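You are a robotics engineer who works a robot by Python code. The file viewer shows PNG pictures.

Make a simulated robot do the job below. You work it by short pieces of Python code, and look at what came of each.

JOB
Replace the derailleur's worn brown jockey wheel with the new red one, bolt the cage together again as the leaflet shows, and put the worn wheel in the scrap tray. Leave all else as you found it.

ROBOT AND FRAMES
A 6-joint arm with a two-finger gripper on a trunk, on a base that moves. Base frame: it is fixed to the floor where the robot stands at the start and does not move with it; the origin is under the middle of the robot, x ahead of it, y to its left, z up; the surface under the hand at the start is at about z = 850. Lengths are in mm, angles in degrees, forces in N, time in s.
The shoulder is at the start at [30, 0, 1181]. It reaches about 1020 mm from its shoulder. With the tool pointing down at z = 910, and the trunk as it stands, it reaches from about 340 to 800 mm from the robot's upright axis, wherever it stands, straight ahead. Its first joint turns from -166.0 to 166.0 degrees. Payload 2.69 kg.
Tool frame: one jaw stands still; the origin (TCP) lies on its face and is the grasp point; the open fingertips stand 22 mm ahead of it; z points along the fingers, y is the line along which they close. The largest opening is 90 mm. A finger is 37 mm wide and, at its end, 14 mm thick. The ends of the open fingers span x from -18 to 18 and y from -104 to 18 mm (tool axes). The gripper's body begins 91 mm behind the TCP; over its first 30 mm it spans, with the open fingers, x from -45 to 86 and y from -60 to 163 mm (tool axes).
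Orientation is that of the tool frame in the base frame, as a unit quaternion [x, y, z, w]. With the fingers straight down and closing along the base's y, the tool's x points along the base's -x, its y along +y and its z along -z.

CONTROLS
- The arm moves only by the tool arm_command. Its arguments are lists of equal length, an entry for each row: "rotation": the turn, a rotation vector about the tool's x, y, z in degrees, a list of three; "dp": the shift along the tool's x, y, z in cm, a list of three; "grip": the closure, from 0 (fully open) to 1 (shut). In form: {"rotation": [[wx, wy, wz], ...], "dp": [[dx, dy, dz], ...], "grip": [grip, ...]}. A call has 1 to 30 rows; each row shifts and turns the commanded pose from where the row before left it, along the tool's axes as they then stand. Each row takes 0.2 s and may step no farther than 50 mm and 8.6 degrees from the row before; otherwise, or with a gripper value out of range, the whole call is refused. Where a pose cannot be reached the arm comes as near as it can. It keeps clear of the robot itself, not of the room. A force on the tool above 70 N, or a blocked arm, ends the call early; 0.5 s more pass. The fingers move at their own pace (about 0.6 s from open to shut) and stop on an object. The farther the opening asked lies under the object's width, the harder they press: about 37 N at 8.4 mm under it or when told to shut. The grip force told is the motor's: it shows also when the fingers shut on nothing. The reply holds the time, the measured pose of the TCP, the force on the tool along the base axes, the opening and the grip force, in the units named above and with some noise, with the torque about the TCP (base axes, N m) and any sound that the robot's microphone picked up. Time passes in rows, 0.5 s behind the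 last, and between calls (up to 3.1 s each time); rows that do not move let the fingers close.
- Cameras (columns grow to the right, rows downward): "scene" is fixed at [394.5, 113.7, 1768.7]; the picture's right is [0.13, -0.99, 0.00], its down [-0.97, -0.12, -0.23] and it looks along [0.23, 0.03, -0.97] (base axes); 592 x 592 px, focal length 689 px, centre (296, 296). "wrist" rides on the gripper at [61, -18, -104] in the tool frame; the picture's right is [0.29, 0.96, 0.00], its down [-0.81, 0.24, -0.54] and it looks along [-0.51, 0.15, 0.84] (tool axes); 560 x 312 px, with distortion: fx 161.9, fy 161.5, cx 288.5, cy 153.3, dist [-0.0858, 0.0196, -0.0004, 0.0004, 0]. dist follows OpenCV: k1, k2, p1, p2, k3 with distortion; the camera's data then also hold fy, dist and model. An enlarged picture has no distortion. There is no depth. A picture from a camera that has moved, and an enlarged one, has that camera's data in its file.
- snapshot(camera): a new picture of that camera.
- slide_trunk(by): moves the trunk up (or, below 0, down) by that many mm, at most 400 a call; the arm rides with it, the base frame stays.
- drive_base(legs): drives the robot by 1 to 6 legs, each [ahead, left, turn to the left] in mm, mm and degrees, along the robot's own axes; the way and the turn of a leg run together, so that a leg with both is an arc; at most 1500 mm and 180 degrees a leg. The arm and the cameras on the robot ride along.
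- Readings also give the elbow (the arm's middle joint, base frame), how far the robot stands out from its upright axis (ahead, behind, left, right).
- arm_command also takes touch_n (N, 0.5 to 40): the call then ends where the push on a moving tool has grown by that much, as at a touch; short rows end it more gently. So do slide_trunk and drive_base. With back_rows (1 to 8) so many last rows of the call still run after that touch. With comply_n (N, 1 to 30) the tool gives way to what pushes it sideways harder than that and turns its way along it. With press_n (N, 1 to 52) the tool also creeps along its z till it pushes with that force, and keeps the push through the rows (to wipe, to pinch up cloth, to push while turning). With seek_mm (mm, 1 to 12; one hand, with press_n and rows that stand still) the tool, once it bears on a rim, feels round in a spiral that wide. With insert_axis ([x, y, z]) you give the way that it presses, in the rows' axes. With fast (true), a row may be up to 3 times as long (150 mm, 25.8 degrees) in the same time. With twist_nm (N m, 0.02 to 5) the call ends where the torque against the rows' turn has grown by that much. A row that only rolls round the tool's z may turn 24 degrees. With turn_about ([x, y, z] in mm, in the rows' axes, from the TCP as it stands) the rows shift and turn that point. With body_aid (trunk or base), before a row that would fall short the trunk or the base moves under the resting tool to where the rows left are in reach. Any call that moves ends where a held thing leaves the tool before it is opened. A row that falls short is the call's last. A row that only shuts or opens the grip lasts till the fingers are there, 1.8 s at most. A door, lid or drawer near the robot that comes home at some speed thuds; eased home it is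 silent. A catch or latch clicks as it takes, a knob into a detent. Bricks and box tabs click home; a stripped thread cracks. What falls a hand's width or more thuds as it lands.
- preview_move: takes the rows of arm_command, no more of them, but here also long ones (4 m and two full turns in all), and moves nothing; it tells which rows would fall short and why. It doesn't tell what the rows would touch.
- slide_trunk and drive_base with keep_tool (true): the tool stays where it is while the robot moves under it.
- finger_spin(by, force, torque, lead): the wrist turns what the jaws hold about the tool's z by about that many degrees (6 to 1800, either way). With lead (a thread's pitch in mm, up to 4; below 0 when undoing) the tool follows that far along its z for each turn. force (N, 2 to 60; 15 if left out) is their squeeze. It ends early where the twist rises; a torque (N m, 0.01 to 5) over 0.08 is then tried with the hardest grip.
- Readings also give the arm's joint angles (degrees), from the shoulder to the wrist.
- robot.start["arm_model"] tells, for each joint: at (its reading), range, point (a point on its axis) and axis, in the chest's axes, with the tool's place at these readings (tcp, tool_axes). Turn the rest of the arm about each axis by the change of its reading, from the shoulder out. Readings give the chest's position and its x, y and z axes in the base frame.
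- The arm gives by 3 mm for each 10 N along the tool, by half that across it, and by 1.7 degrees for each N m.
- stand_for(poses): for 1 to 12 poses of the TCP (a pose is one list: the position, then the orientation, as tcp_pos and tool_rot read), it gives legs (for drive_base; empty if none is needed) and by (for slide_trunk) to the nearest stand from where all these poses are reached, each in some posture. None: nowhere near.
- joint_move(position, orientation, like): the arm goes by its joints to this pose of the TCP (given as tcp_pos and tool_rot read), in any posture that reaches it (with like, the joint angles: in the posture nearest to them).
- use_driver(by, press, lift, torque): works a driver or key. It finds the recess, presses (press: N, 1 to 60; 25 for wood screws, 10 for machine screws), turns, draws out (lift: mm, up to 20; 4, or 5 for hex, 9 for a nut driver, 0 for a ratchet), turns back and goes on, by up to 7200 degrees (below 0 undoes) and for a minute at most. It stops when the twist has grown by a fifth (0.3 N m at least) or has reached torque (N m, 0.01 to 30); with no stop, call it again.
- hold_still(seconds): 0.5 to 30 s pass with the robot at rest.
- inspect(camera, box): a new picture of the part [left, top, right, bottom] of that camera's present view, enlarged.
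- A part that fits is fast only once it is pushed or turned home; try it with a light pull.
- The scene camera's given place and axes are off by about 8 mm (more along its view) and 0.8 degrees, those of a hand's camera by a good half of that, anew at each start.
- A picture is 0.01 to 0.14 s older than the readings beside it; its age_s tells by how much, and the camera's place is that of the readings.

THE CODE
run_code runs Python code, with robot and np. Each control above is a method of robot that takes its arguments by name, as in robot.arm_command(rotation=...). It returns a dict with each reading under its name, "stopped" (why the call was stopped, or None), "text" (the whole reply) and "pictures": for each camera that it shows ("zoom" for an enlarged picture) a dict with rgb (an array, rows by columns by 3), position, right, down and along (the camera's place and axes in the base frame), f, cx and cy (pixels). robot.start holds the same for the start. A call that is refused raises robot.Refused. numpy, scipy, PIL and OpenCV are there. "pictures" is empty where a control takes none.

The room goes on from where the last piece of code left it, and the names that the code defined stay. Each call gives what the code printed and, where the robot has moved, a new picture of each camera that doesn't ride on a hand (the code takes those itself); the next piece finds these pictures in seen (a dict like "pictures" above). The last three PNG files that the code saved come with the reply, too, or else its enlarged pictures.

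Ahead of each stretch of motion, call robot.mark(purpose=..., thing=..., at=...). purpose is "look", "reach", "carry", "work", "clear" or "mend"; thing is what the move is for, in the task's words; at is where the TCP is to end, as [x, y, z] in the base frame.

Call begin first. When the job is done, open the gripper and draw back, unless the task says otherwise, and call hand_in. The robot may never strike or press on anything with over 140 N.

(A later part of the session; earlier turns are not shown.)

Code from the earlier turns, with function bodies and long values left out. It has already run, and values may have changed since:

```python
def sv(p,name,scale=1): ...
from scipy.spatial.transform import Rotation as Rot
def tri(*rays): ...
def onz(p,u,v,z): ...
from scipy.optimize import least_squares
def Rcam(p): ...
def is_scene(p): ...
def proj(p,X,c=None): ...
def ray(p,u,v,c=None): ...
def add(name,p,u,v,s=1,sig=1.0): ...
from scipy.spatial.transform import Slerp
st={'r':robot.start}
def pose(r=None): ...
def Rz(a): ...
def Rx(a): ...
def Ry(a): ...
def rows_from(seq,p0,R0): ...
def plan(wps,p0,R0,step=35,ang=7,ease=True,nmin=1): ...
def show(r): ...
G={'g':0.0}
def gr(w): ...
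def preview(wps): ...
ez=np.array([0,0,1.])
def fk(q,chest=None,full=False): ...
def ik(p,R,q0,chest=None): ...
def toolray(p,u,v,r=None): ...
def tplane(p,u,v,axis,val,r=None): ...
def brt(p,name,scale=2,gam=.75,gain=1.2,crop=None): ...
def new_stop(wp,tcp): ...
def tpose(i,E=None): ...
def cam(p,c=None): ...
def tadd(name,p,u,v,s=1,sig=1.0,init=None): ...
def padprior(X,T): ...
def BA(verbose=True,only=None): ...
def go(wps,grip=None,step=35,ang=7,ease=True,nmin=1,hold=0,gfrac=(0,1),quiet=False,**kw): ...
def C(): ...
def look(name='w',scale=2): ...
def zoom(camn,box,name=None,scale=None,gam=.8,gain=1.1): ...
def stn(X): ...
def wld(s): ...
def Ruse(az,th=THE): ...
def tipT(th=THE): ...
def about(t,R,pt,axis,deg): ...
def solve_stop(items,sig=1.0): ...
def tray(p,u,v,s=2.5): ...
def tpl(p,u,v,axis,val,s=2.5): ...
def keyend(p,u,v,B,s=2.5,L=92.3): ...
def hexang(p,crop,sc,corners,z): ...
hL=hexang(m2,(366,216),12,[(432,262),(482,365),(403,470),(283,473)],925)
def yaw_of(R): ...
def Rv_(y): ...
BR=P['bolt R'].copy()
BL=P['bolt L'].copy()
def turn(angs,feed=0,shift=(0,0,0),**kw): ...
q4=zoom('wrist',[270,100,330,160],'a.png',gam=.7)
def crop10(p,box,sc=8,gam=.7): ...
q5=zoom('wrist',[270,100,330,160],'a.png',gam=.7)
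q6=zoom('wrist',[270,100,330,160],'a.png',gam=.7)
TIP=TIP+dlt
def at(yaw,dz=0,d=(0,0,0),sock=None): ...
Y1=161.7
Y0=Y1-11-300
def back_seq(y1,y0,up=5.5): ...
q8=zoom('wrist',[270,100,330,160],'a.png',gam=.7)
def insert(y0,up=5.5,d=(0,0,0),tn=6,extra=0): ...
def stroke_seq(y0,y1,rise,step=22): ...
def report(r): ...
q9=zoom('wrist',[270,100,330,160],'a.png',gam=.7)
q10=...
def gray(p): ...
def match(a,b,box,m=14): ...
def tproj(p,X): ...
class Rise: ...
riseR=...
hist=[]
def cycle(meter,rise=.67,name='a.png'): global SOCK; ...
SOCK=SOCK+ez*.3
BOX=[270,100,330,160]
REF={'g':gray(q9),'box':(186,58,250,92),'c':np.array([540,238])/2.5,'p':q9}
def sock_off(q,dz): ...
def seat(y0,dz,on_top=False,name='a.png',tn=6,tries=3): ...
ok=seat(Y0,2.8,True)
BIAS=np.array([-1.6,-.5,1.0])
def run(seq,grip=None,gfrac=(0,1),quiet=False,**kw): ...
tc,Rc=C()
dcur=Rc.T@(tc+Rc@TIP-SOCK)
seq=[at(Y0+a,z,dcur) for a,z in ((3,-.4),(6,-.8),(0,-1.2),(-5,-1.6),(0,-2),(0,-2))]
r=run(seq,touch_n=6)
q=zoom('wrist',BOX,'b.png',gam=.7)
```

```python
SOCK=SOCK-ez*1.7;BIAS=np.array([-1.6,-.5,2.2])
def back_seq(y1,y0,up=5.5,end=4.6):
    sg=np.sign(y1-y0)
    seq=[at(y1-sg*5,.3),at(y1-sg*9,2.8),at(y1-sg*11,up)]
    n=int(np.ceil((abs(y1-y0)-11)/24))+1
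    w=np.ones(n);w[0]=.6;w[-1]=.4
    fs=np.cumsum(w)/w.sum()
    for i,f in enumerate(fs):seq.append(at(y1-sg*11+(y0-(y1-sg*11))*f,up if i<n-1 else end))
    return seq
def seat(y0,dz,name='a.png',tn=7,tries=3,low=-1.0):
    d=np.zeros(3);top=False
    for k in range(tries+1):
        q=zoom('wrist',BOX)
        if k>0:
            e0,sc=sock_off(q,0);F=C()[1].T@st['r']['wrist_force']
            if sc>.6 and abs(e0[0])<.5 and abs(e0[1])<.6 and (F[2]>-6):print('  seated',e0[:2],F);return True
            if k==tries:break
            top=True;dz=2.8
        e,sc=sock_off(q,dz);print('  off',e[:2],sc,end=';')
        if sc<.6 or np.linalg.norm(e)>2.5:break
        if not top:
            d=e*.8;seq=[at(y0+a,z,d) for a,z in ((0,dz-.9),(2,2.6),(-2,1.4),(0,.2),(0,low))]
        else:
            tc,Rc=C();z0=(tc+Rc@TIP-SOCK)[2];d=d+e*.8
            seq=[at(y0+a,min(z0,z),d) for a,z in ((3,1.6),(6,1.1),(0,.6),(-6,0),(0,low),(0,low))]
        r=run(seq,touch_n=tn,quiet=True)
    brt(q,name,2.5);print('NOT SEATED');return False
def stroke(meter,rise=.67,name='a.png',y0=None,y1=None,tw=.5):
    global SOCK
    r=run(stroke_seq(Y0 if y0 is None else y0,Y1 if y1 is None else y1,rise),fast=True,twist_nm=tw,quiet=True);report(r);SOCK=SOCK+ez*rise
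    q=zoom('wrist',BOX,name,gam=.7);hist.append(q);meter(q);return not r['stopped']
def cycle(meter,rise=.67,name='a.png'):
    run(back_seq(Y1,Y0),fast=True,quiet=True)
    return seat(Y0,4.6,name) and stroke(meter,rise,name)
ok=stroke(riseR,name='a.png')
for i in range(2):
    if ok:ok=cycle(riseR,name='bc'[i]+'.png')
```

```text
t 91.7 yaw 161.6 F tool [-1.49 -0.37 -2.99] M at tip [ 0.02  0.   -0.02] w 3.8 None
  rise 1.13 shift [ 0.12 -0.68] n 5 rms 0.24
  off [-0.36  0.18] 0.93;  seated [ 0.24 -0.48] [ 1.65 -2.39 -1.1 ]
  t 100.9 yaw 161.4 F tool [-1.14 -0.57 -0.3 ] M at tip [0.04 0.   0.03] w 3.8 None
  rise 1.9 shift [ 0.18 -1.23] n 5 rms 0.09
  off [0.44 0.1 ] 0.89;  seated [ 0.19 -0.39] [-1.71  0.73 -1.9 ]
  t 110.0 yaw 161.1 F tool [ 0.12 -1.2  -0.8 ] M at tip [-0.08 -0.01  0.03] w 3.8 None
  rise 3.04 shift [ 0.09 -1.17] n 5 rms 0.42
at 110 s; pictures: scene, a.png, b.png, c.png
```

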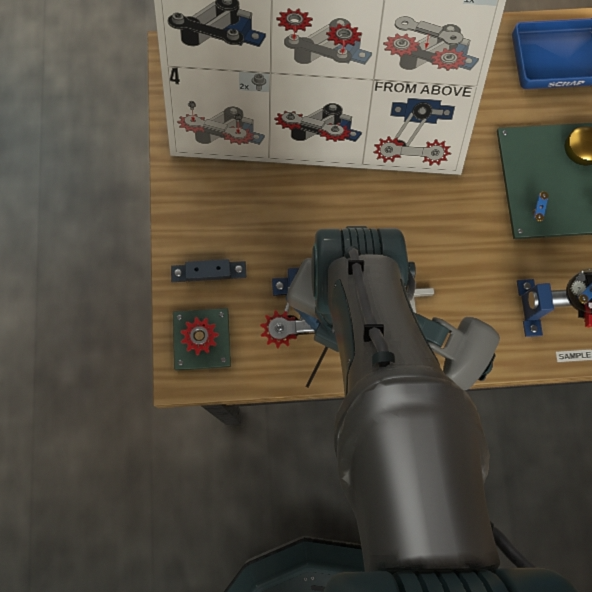

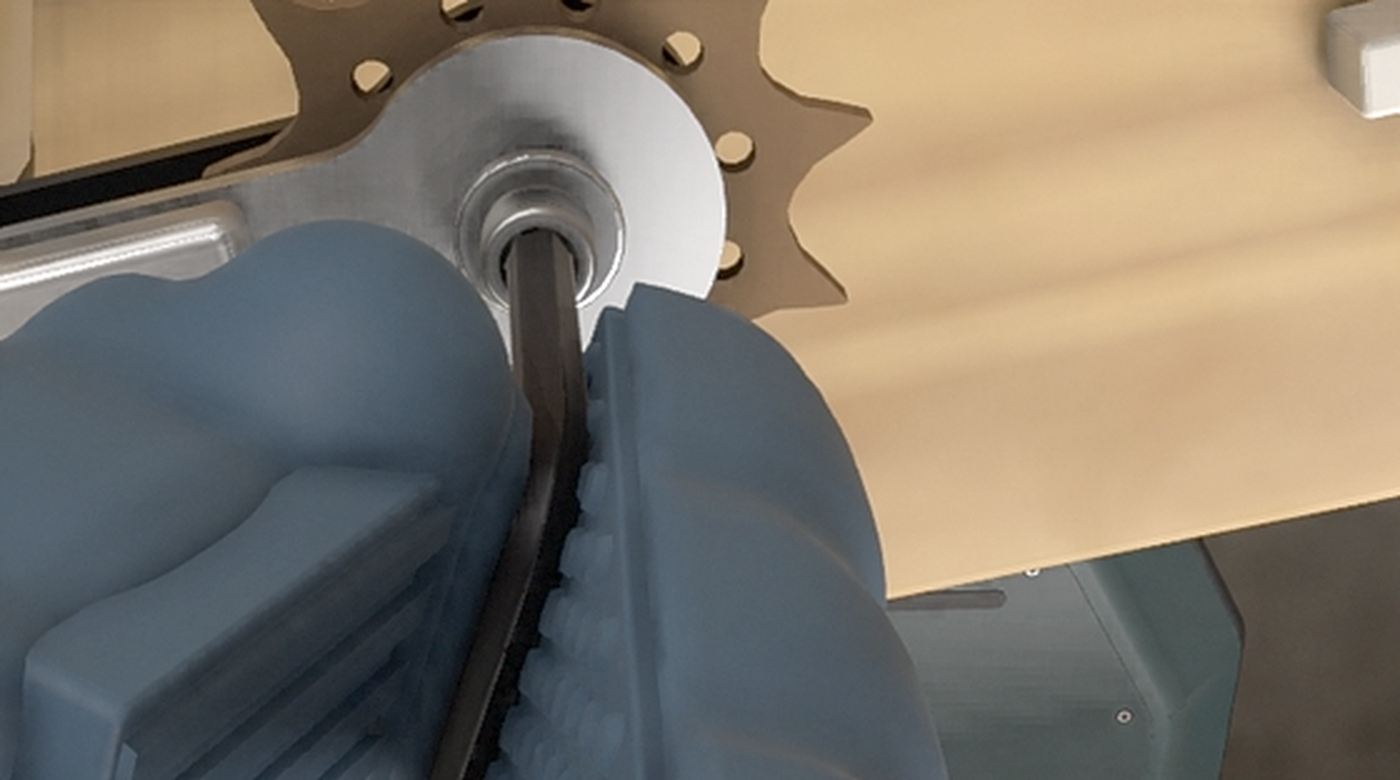

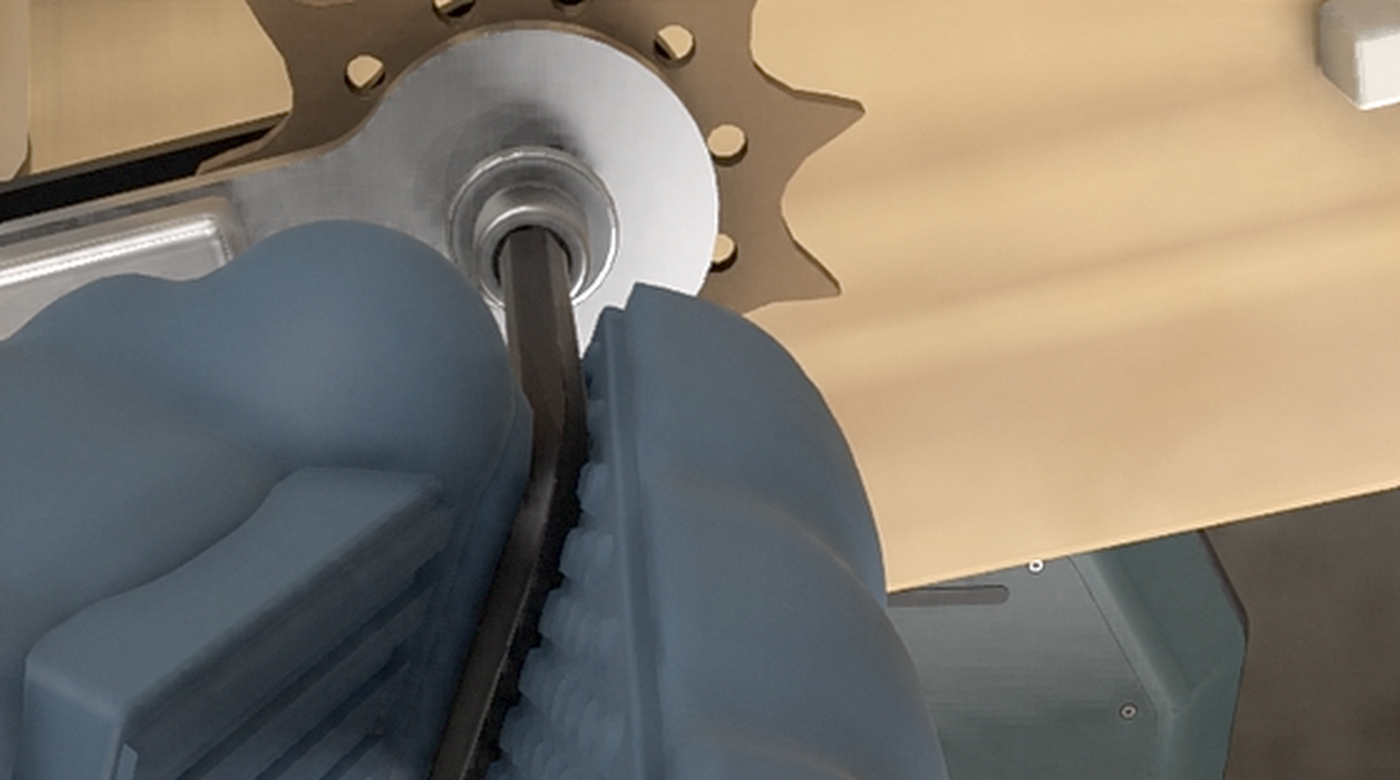

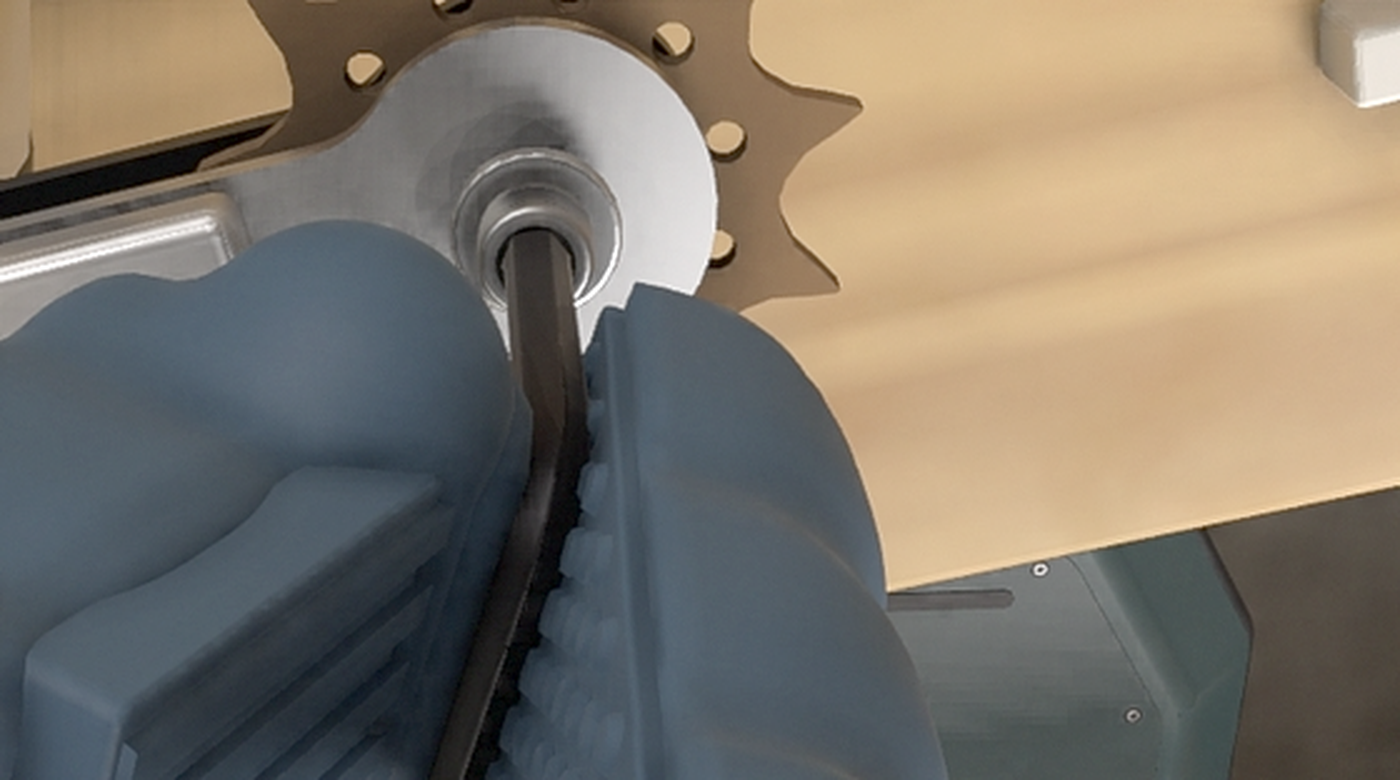

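```python
r=run([at(Y1-5,.3),at(Y1-9,1.5),at(Y1-11,3),at(Y1-11,4.5),at(Y1-11,6)],quiet=True);report(r)
q11=zoom('wrist',BOX,'a.png',gam=.7);brt(q11,'b.png',8,.7,1.1,crop=(150,0,290,135))
```

```text
t 111.4 yaw 150.2 F tool [-0.22  0.82 -0.4 ] M at tip [ 0.    0.02 -0.02] w 3.8 None
at 111 s; pictures: scene, a.png, b.png
```

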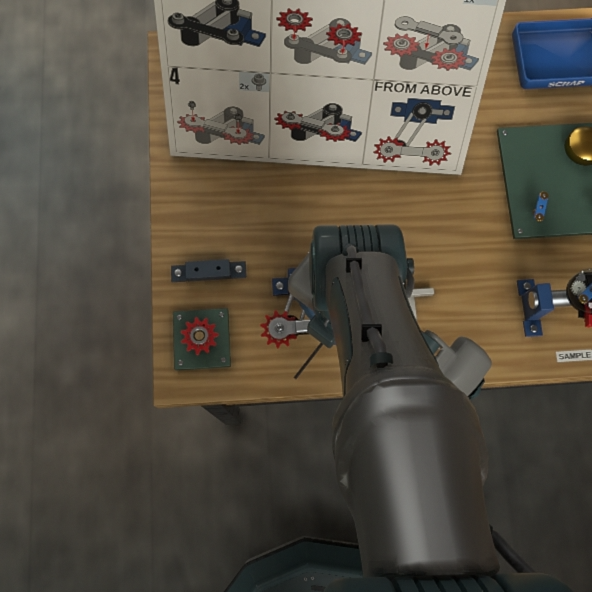

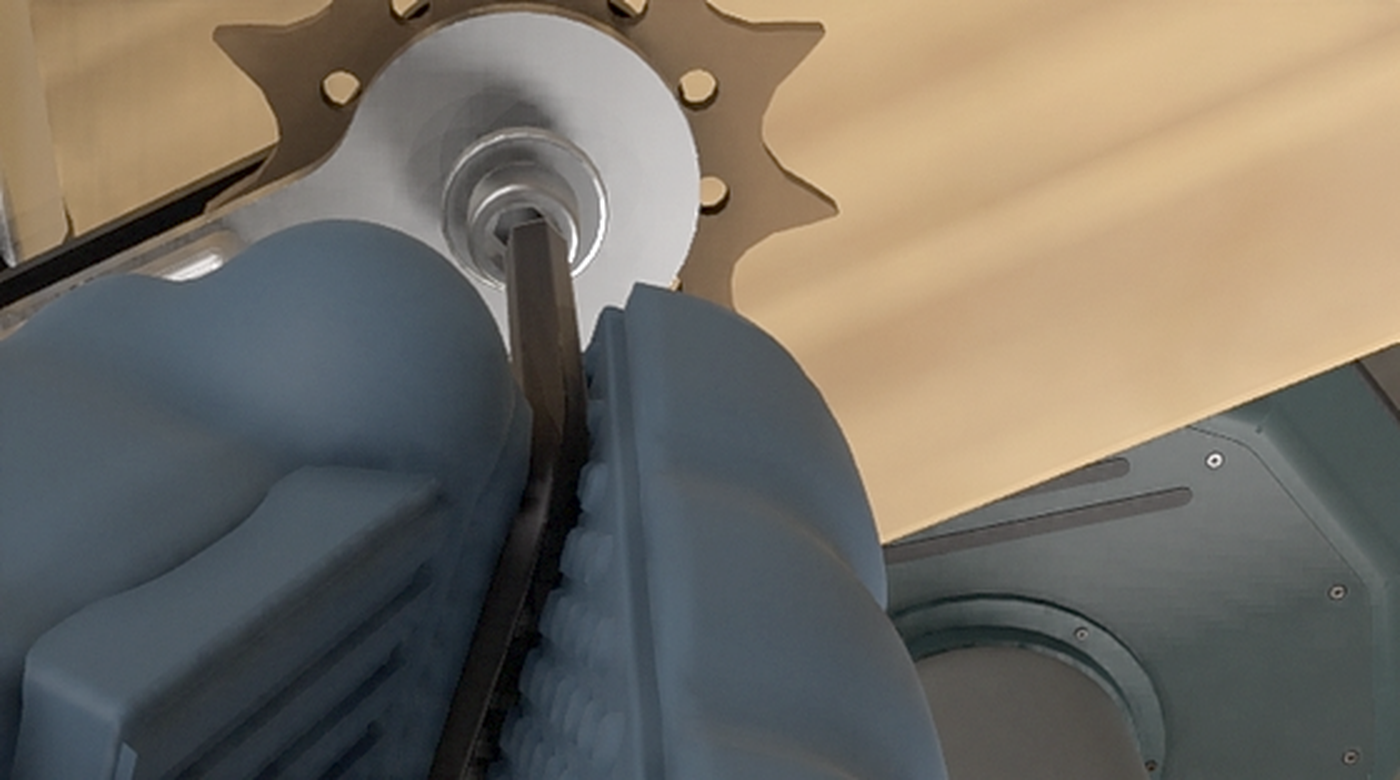

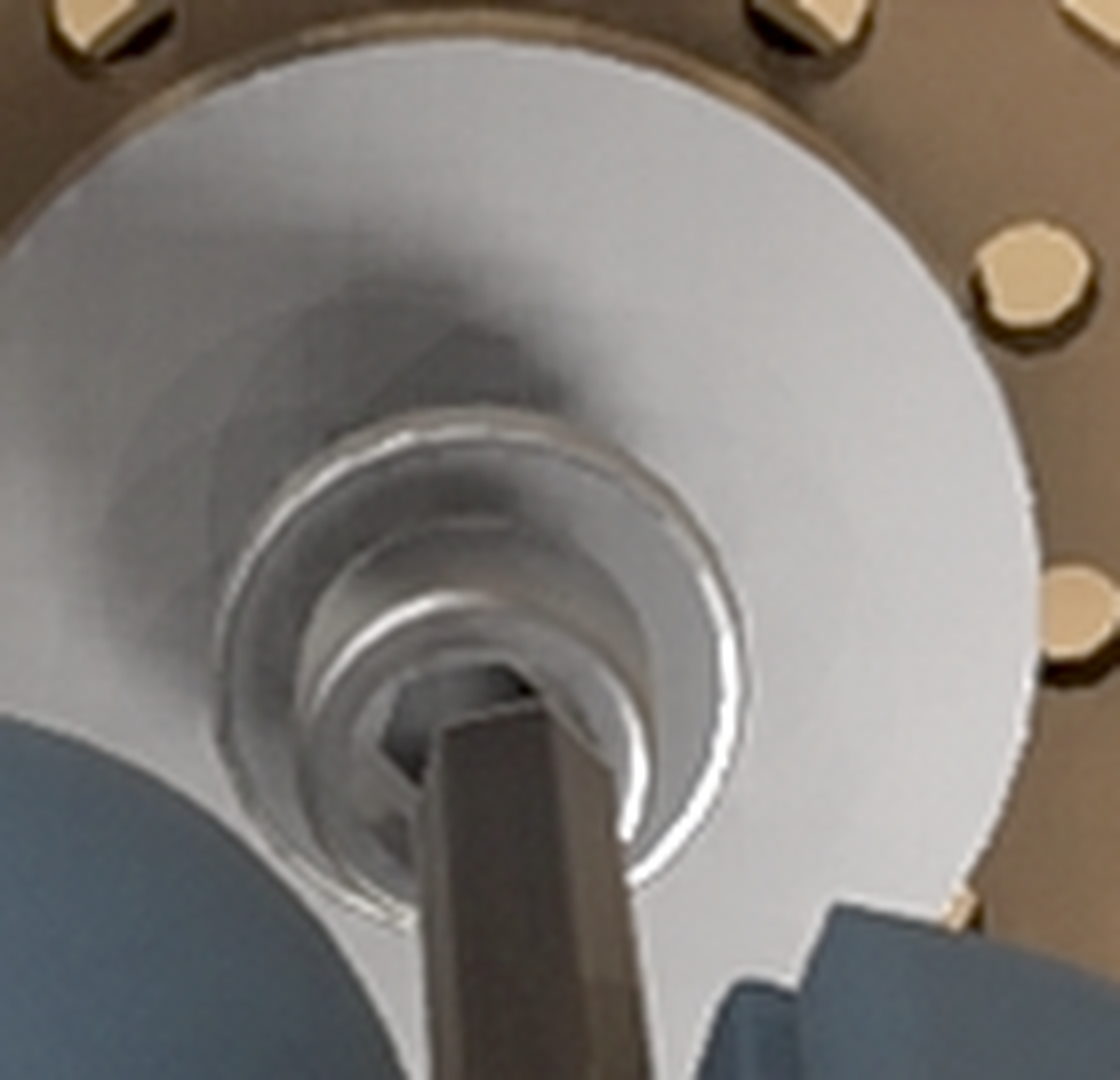

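```python
r=run(back_seq(Y1,Y0)[3:],fast=True,quiet=True)
ok=seat(Y0,4.6,'a.png')
if ok:stroke(riseR,.3,'b.png')
```

```text
off [-0.13 -0.91] 0.88;  off [0.77 0.63] 0.89;  seated [ 0.18 -0.31] [ 0.07  0.27 -1.1 ]
  t 121.4 yaw 161.5 F tool [-0.08 -0.52 -1.6 ] M at tip [-0.05 -0.03 -0.  ] w 3.8 None
  rise 2.84 shift [ 0.03 -1.29] n 5 rms 0.46
at 121 s; pictures: scene, b.png
```

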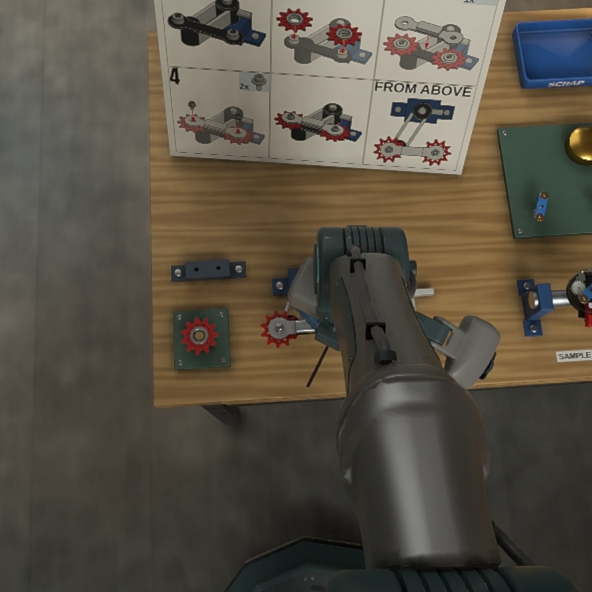

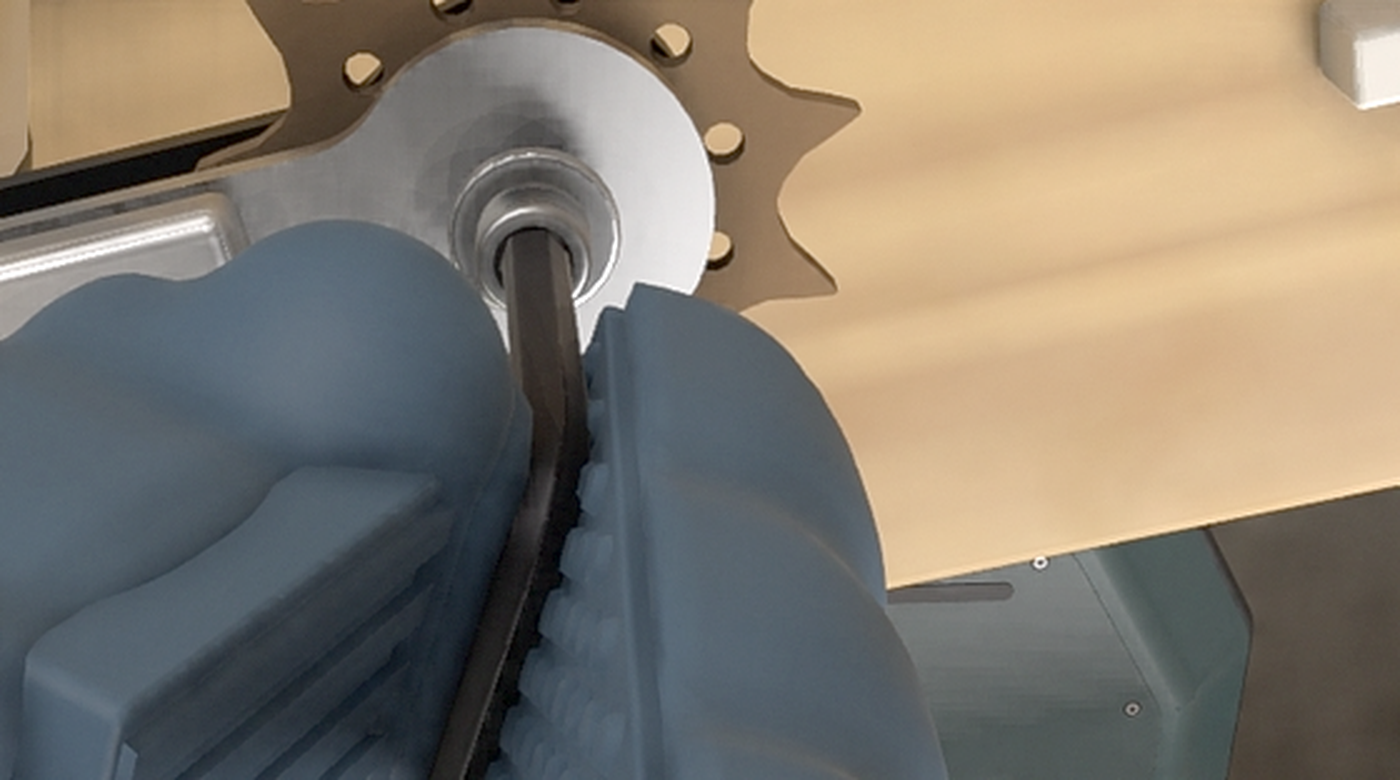

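```python
SR_free=SOCK.copy();print(SR_free)
SL0=SOCK+(BL-BR)-ez*3.4
Y0L=hL-180;Y1R=Y1
seq=[at(Y1-5,.3),at(Y1-9,1.8),at(Y1-11,4),at(Y1-11,7)]
n=15;w=np.ones(n);w[0]=.6;w[-1]=.3;w[-2]=.7
for f in np.cumsum(w)/w.sum():
    g=3*f*f-2*f**3
    seq.append(at(Y1-11+(Y0L-Y1+11)*f,7+3*np.sin(np.pi*f)-2.2*f**4,sock=SOCK+(SL0-SOCK)*np.array([g,g,g**3])))
robot.mark(purpose='carry',thing='hex key to the red wheel\'s bolt',at=seq[-1][0].tolist())
r=run(seq,fast=True)
SOCK=SL0.copy();Y0=Y0L;Y1=Y0+311
q12=zoom('wrist',BOX,'a.png',gam=.7);brt(q12,'b.png',10,.7,1.1,crop=(170,45,260,135));print(sock_off(q12,4.8))
```

```text
[589.3   87.36 924.11]
t 125.5 pos [563.8, 150.8, 963.4] rot [0.981, 0.193, -0.003, -0.005] F [-0.5, 0.2, -0.1] M [-0.02, -0.03, 0.0] w 3.8 gf 34.6 q [-15.6, 39.1, 0.0, 102.2, 0.9, 38.8, 172.6] stop None
  > out of reach, approached as far as the arm can: row 18 (row 18: joint 6 at its end (1 is at the shoulder); short by 2.0 mm and 3.0 degrees) | joints allow a turn about the tool's z of: [0.0, -340.0]
  meas-cmd [ 0.32 -3.58  3.27] [ 0.54  0.4  10.42]
(array([ 0.38, -1.7 ,  0.  ]), 0.82)
at 125 s; pictures: scene, a.png, b.png
```

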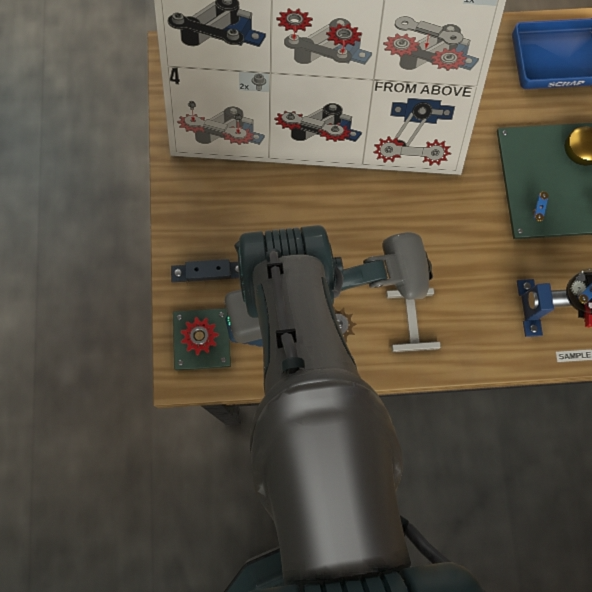

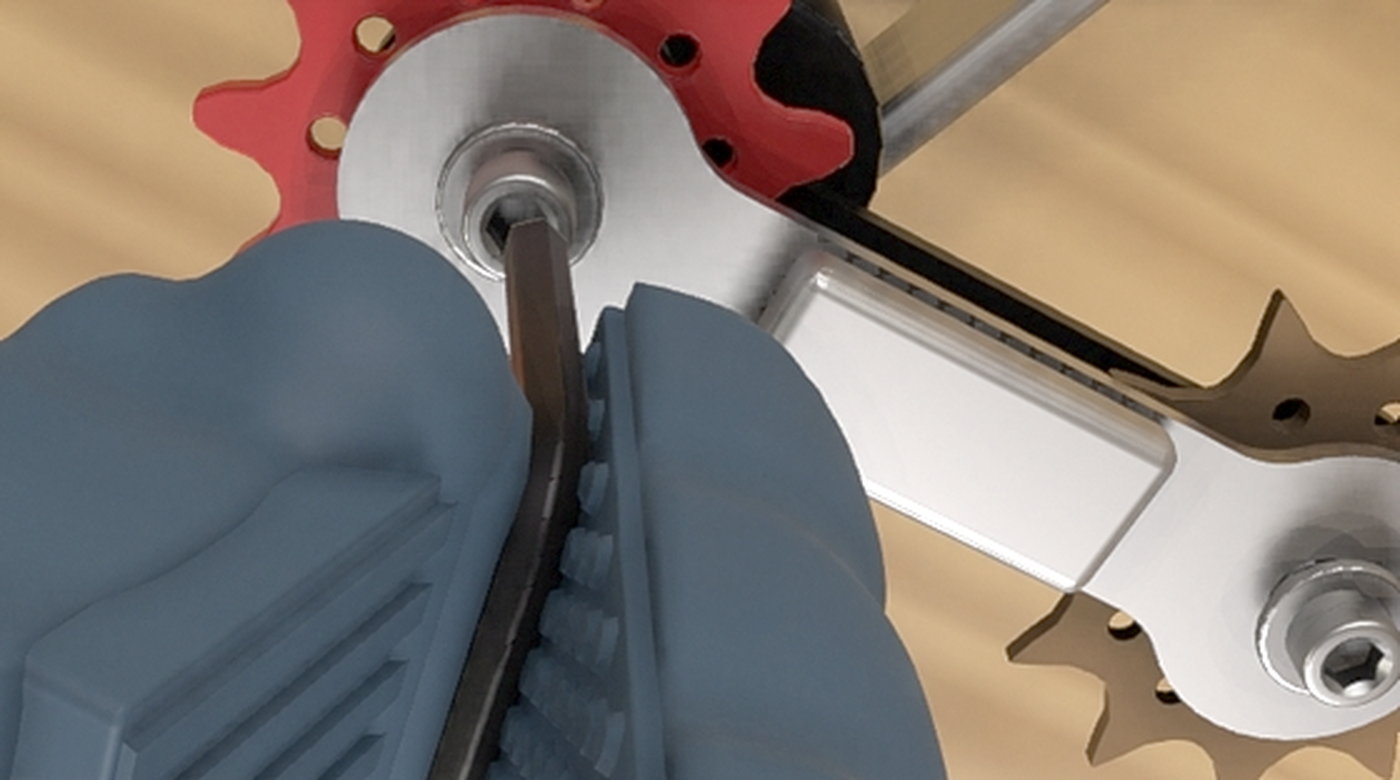

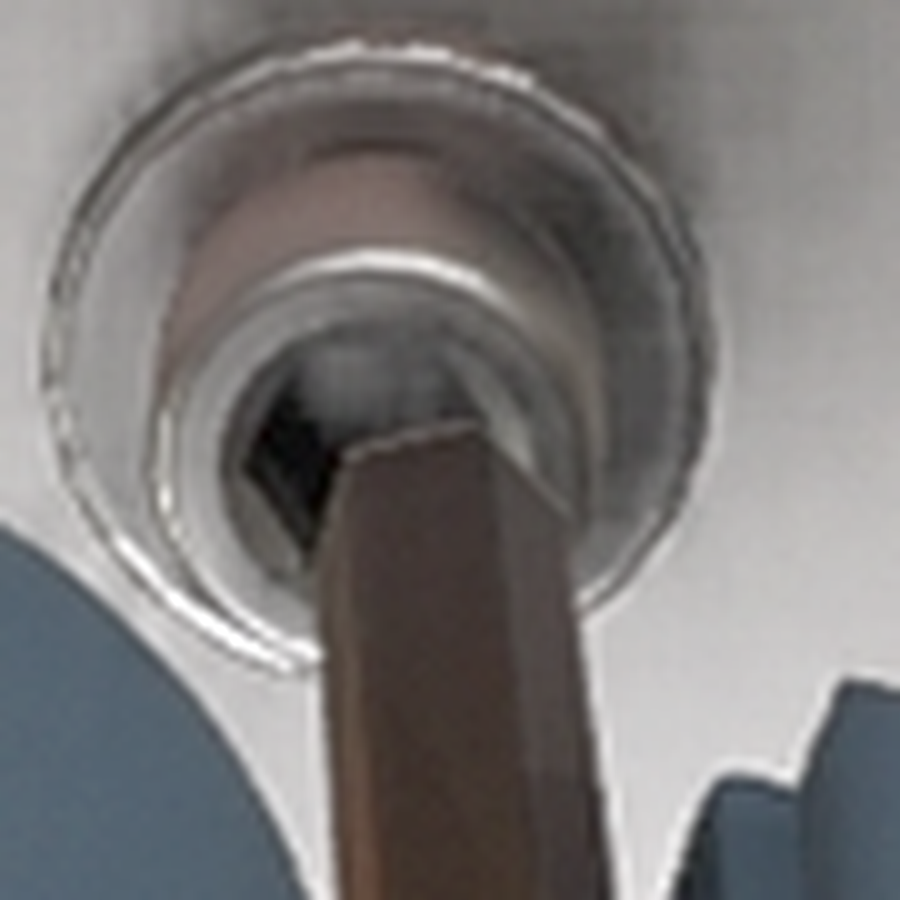

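```python
t,R=pose();st['cmd']=(t-BIAS,Rv_(yaw_of(R)))
EB=np.array([.15,-.3,0])
_so=sock_off
def sock_off(q,dz):
    e,sc=_so(q,dz);return e-EB,sc
Y0=hL-120;y=yaw_of(R)
robot.mark(purpose='work',thing='red wheel\'s bolt',at=at(Y0)[0].tolist())
r=run([at(y+(Y0-y)*f,z) for f,z in ((.25,6),(.6,5.8),(.9,5.3),(1,4.8))],fast=True)
q12=zoom('wrist',BOX,'a.png',gam=.7);brt(q12,'b.png',10,.7,1.1,crop=(170,45,260,135));print(sock_off(q12,4.8))
```

```text
t 126.6 pos [571.9, 147.0, 962.7] rot [0.812, 0.584, 0.0, -0.005] F [0.6, 0.6, -0.4] M [-0.01, 0.01, 0.02] w 3.8 gf 34.4 q [-15.0, 39.8, 0.0, 100.9, 1.0, 39.3, 122.8] stop None
  > joints allow a turn about the tool's z of: [50.0, -290.0]
  meas-cmd [-1.43 -0.65  2.57] [ 0.46  0.34 -0.39]
(array([-1.12,  1.08,  0.  ]), 0.56)
at 127 s; pictures: scene, a.png, b.png
```

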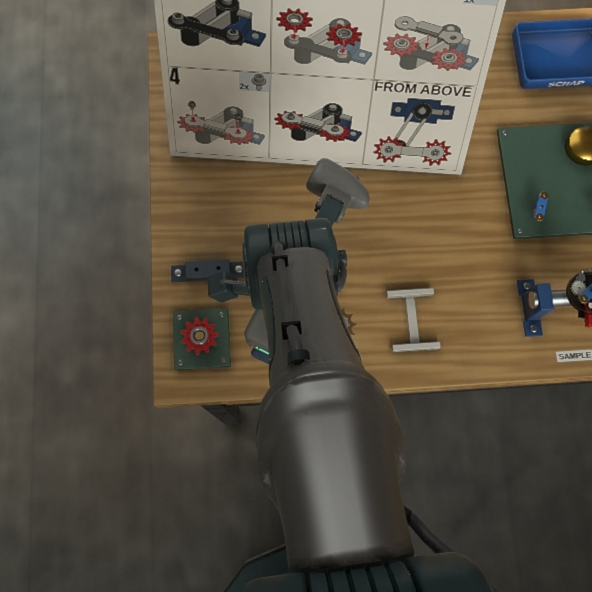

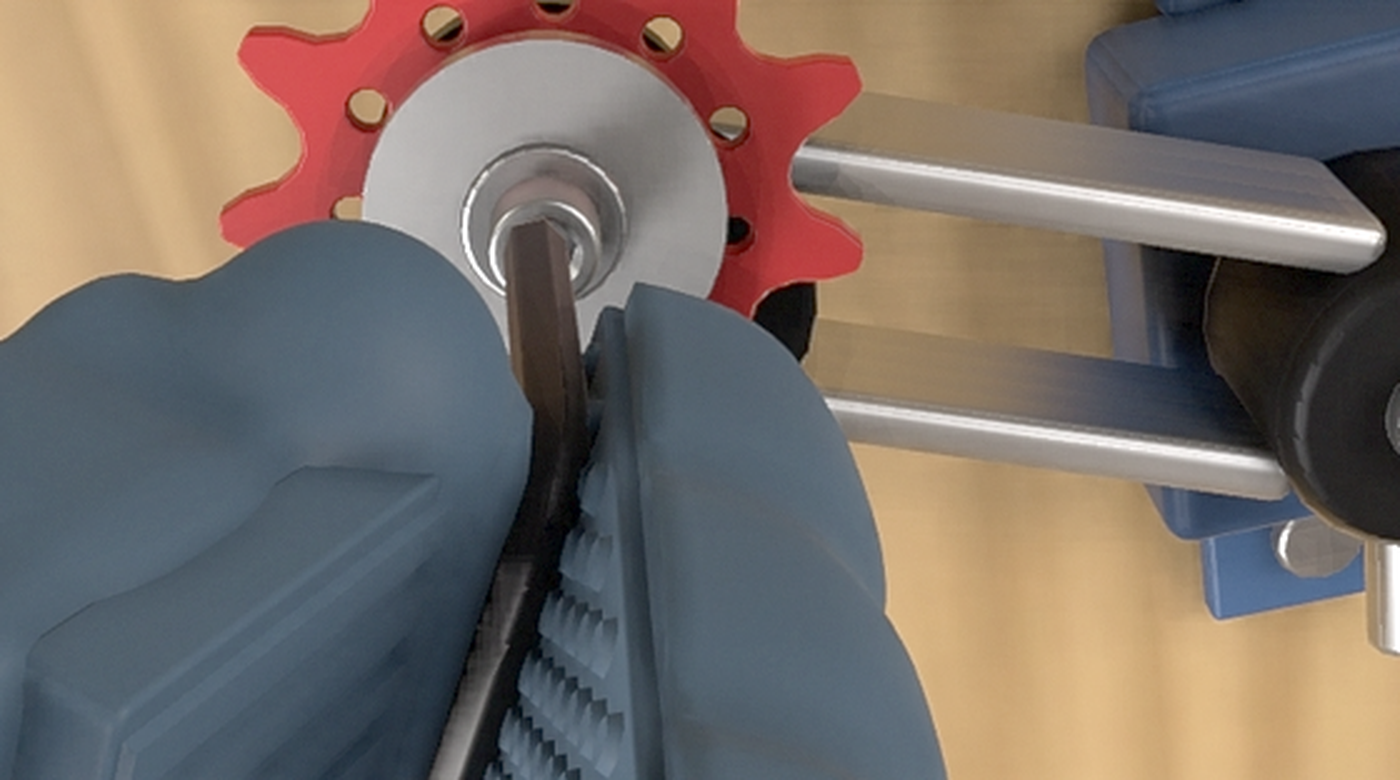

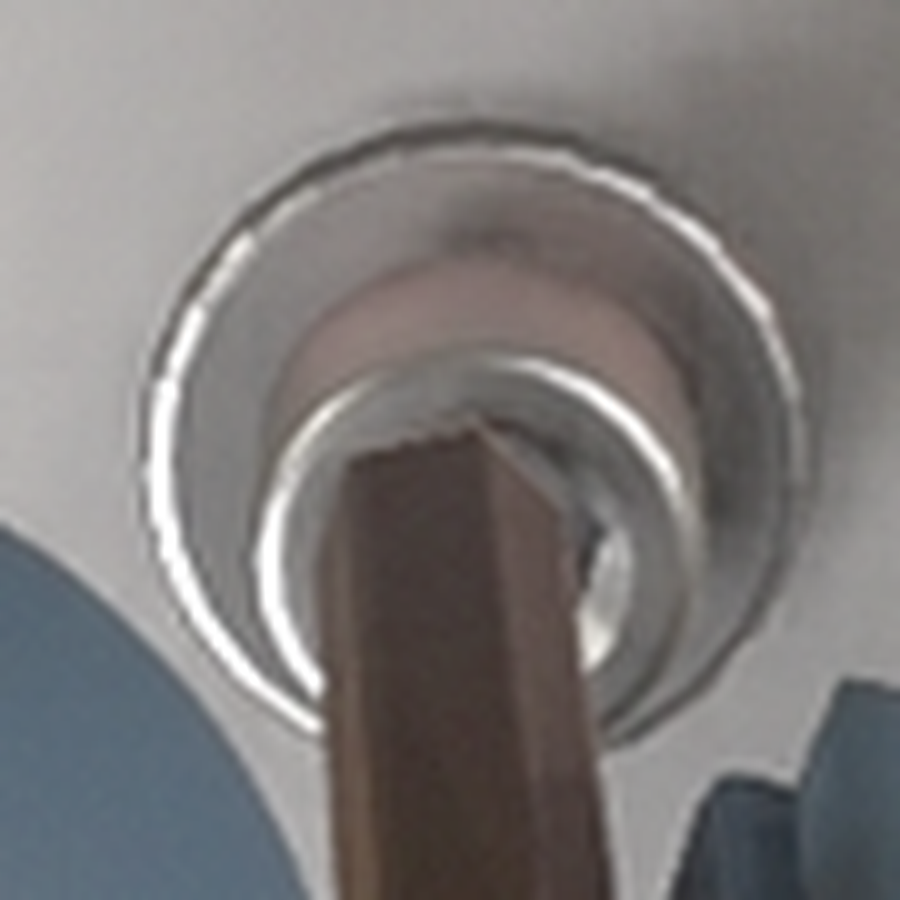

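```python
REFS=[(gray(p),np.array(c_)/2.5,p) for p,c_ in ((q9,(540,238)),(q4,(538,236.5)),(q5,(539.5,236.5)),(q10,(541,236)))]
def sock_off(q,dz):
    g=gray(q);m=[match(a,g,(186,58,250,92),24)+(c_,) for a,c_,_ in REFS];d,sc,c_=max(m,key=lambda x:x[1])
    X0=tpl(q9,216,95.2,2,36.3,1);X=tpl(q,*(c_+d),2,36.3+dz,1)
    return np.array([X[0]-X0[0],X[1]-X0[1],0])-EB,sc
e,sc=sock_off(q12,4.8);print(e,sc)
SOCK=SOCK+C()[1]@(e*.8);st['cmd']=C()
ok=seat(Y0,4.8,'a.png') if False else None
seq=[at(Y0+a,z) for a,z in ((0,3.9),(2,2.6),(-2,1.4),(0,.2),(0,-1))]
r=run(seq,touch_n=7,quiet=True);report(r)
q13=zoom('wrist',BOX,'a.png',gam=.7);print(sock_off(q13,0))
```

```text
[-1.05  0.91  0.  ] 0.76
  t 127.9 yaw -108.4 F tool [ 1.2   0.33 -2.89] M at tip [-0.04  0.05  0.03] w 3.8 None
(array([ 0.2 , -0.06,  0.  ]), 0.82)
at 128 s; pictures: scene, a.png
```

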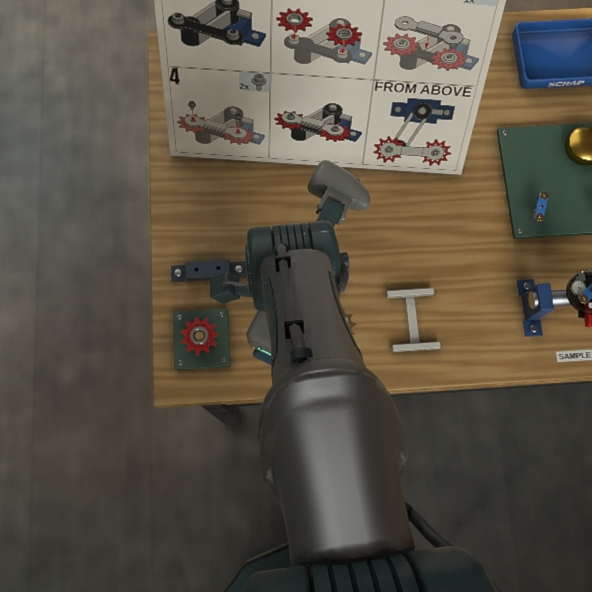

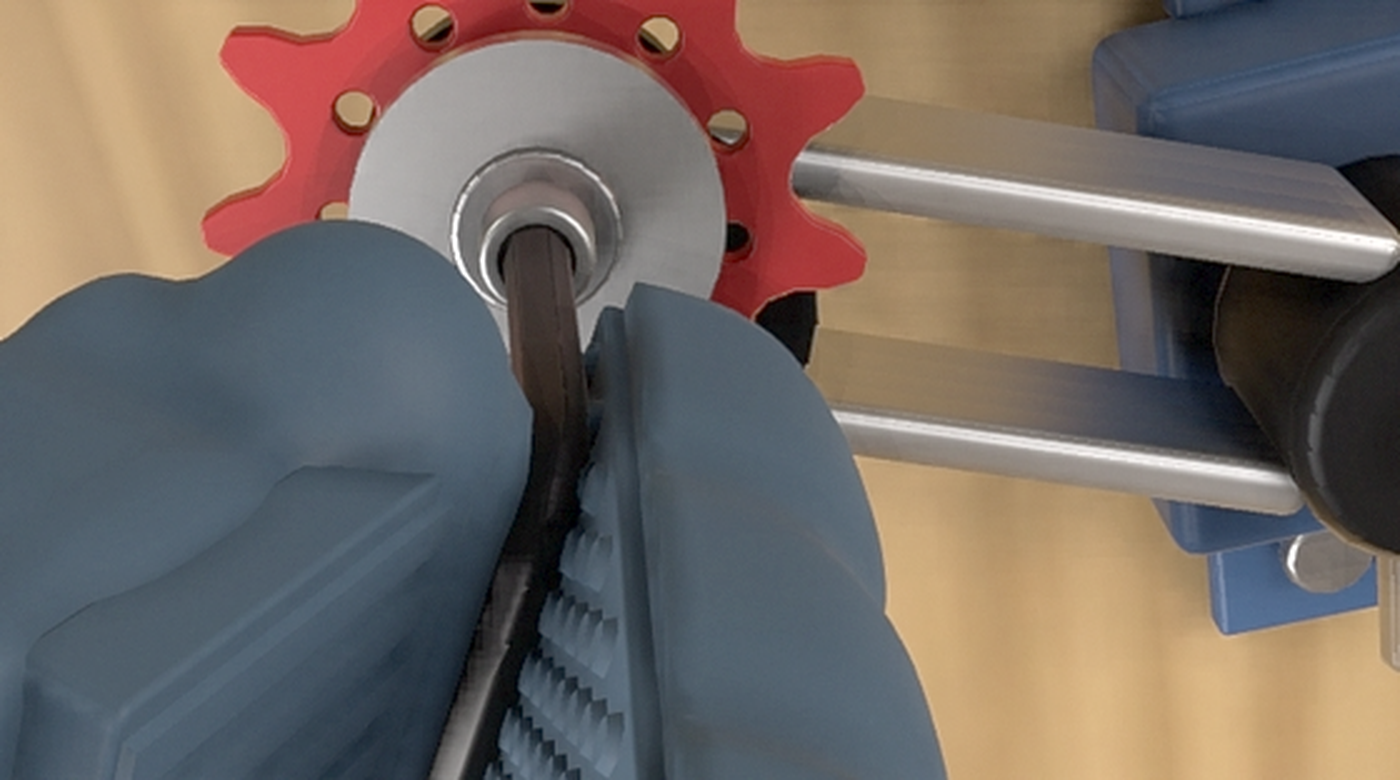

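```python
r=run([at(Y0+a,-.7) for a in (4,7,9,11,13,15,17,19,22)],twist_nm=.12,quiet=True);report(r)
```

```text
t 130.4 yaw -86.7 F tool [ 0.77  2.55 -1.28] M at tip [ 0.01 -0.08 -0.01] w 3.8 None
at 130 s; pictures: scene
```

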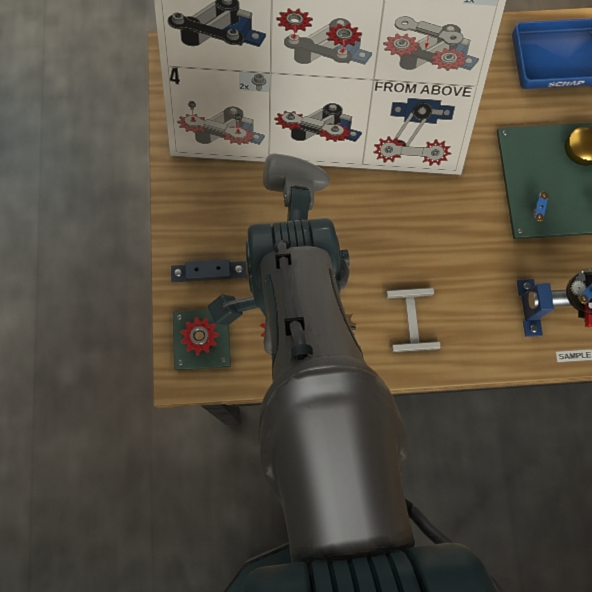

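```python
Y1=171.8
r=run(stroke_seq(Y0+22,Y1,.6),fast=True,twist_nm=.5,quiet=True);report(r);SOCK=SOCK+ez*.6
qL=zoom('wrist',BOX,'a.png',gam=.7)
Y0=Y1-311
run(back_seq(Y1,Y0),fast=True,quiet=True)
ok=seat(Y0,4.6,'b.png') and stroke(lambda q:None,name='b.png')
```

```text
t 133.6 yaw 171.9 F tool [-1.5  -3.89 -4.23] M at tip [-0.11 -0.    0.02] w 3.8 None
  off [ 0.01 -0.43] 0.88;  seated [ 0.19 -0.36] [ 0.83 -0.34 -4.4 ]
  t 142.8 yaw 172.2 F tool [-1.29 -2.59 -3.05] M at tip [-0.04  0.   -0.02] w 3.8 None
at 143 s; pictures: scene, a.png, b.png
```

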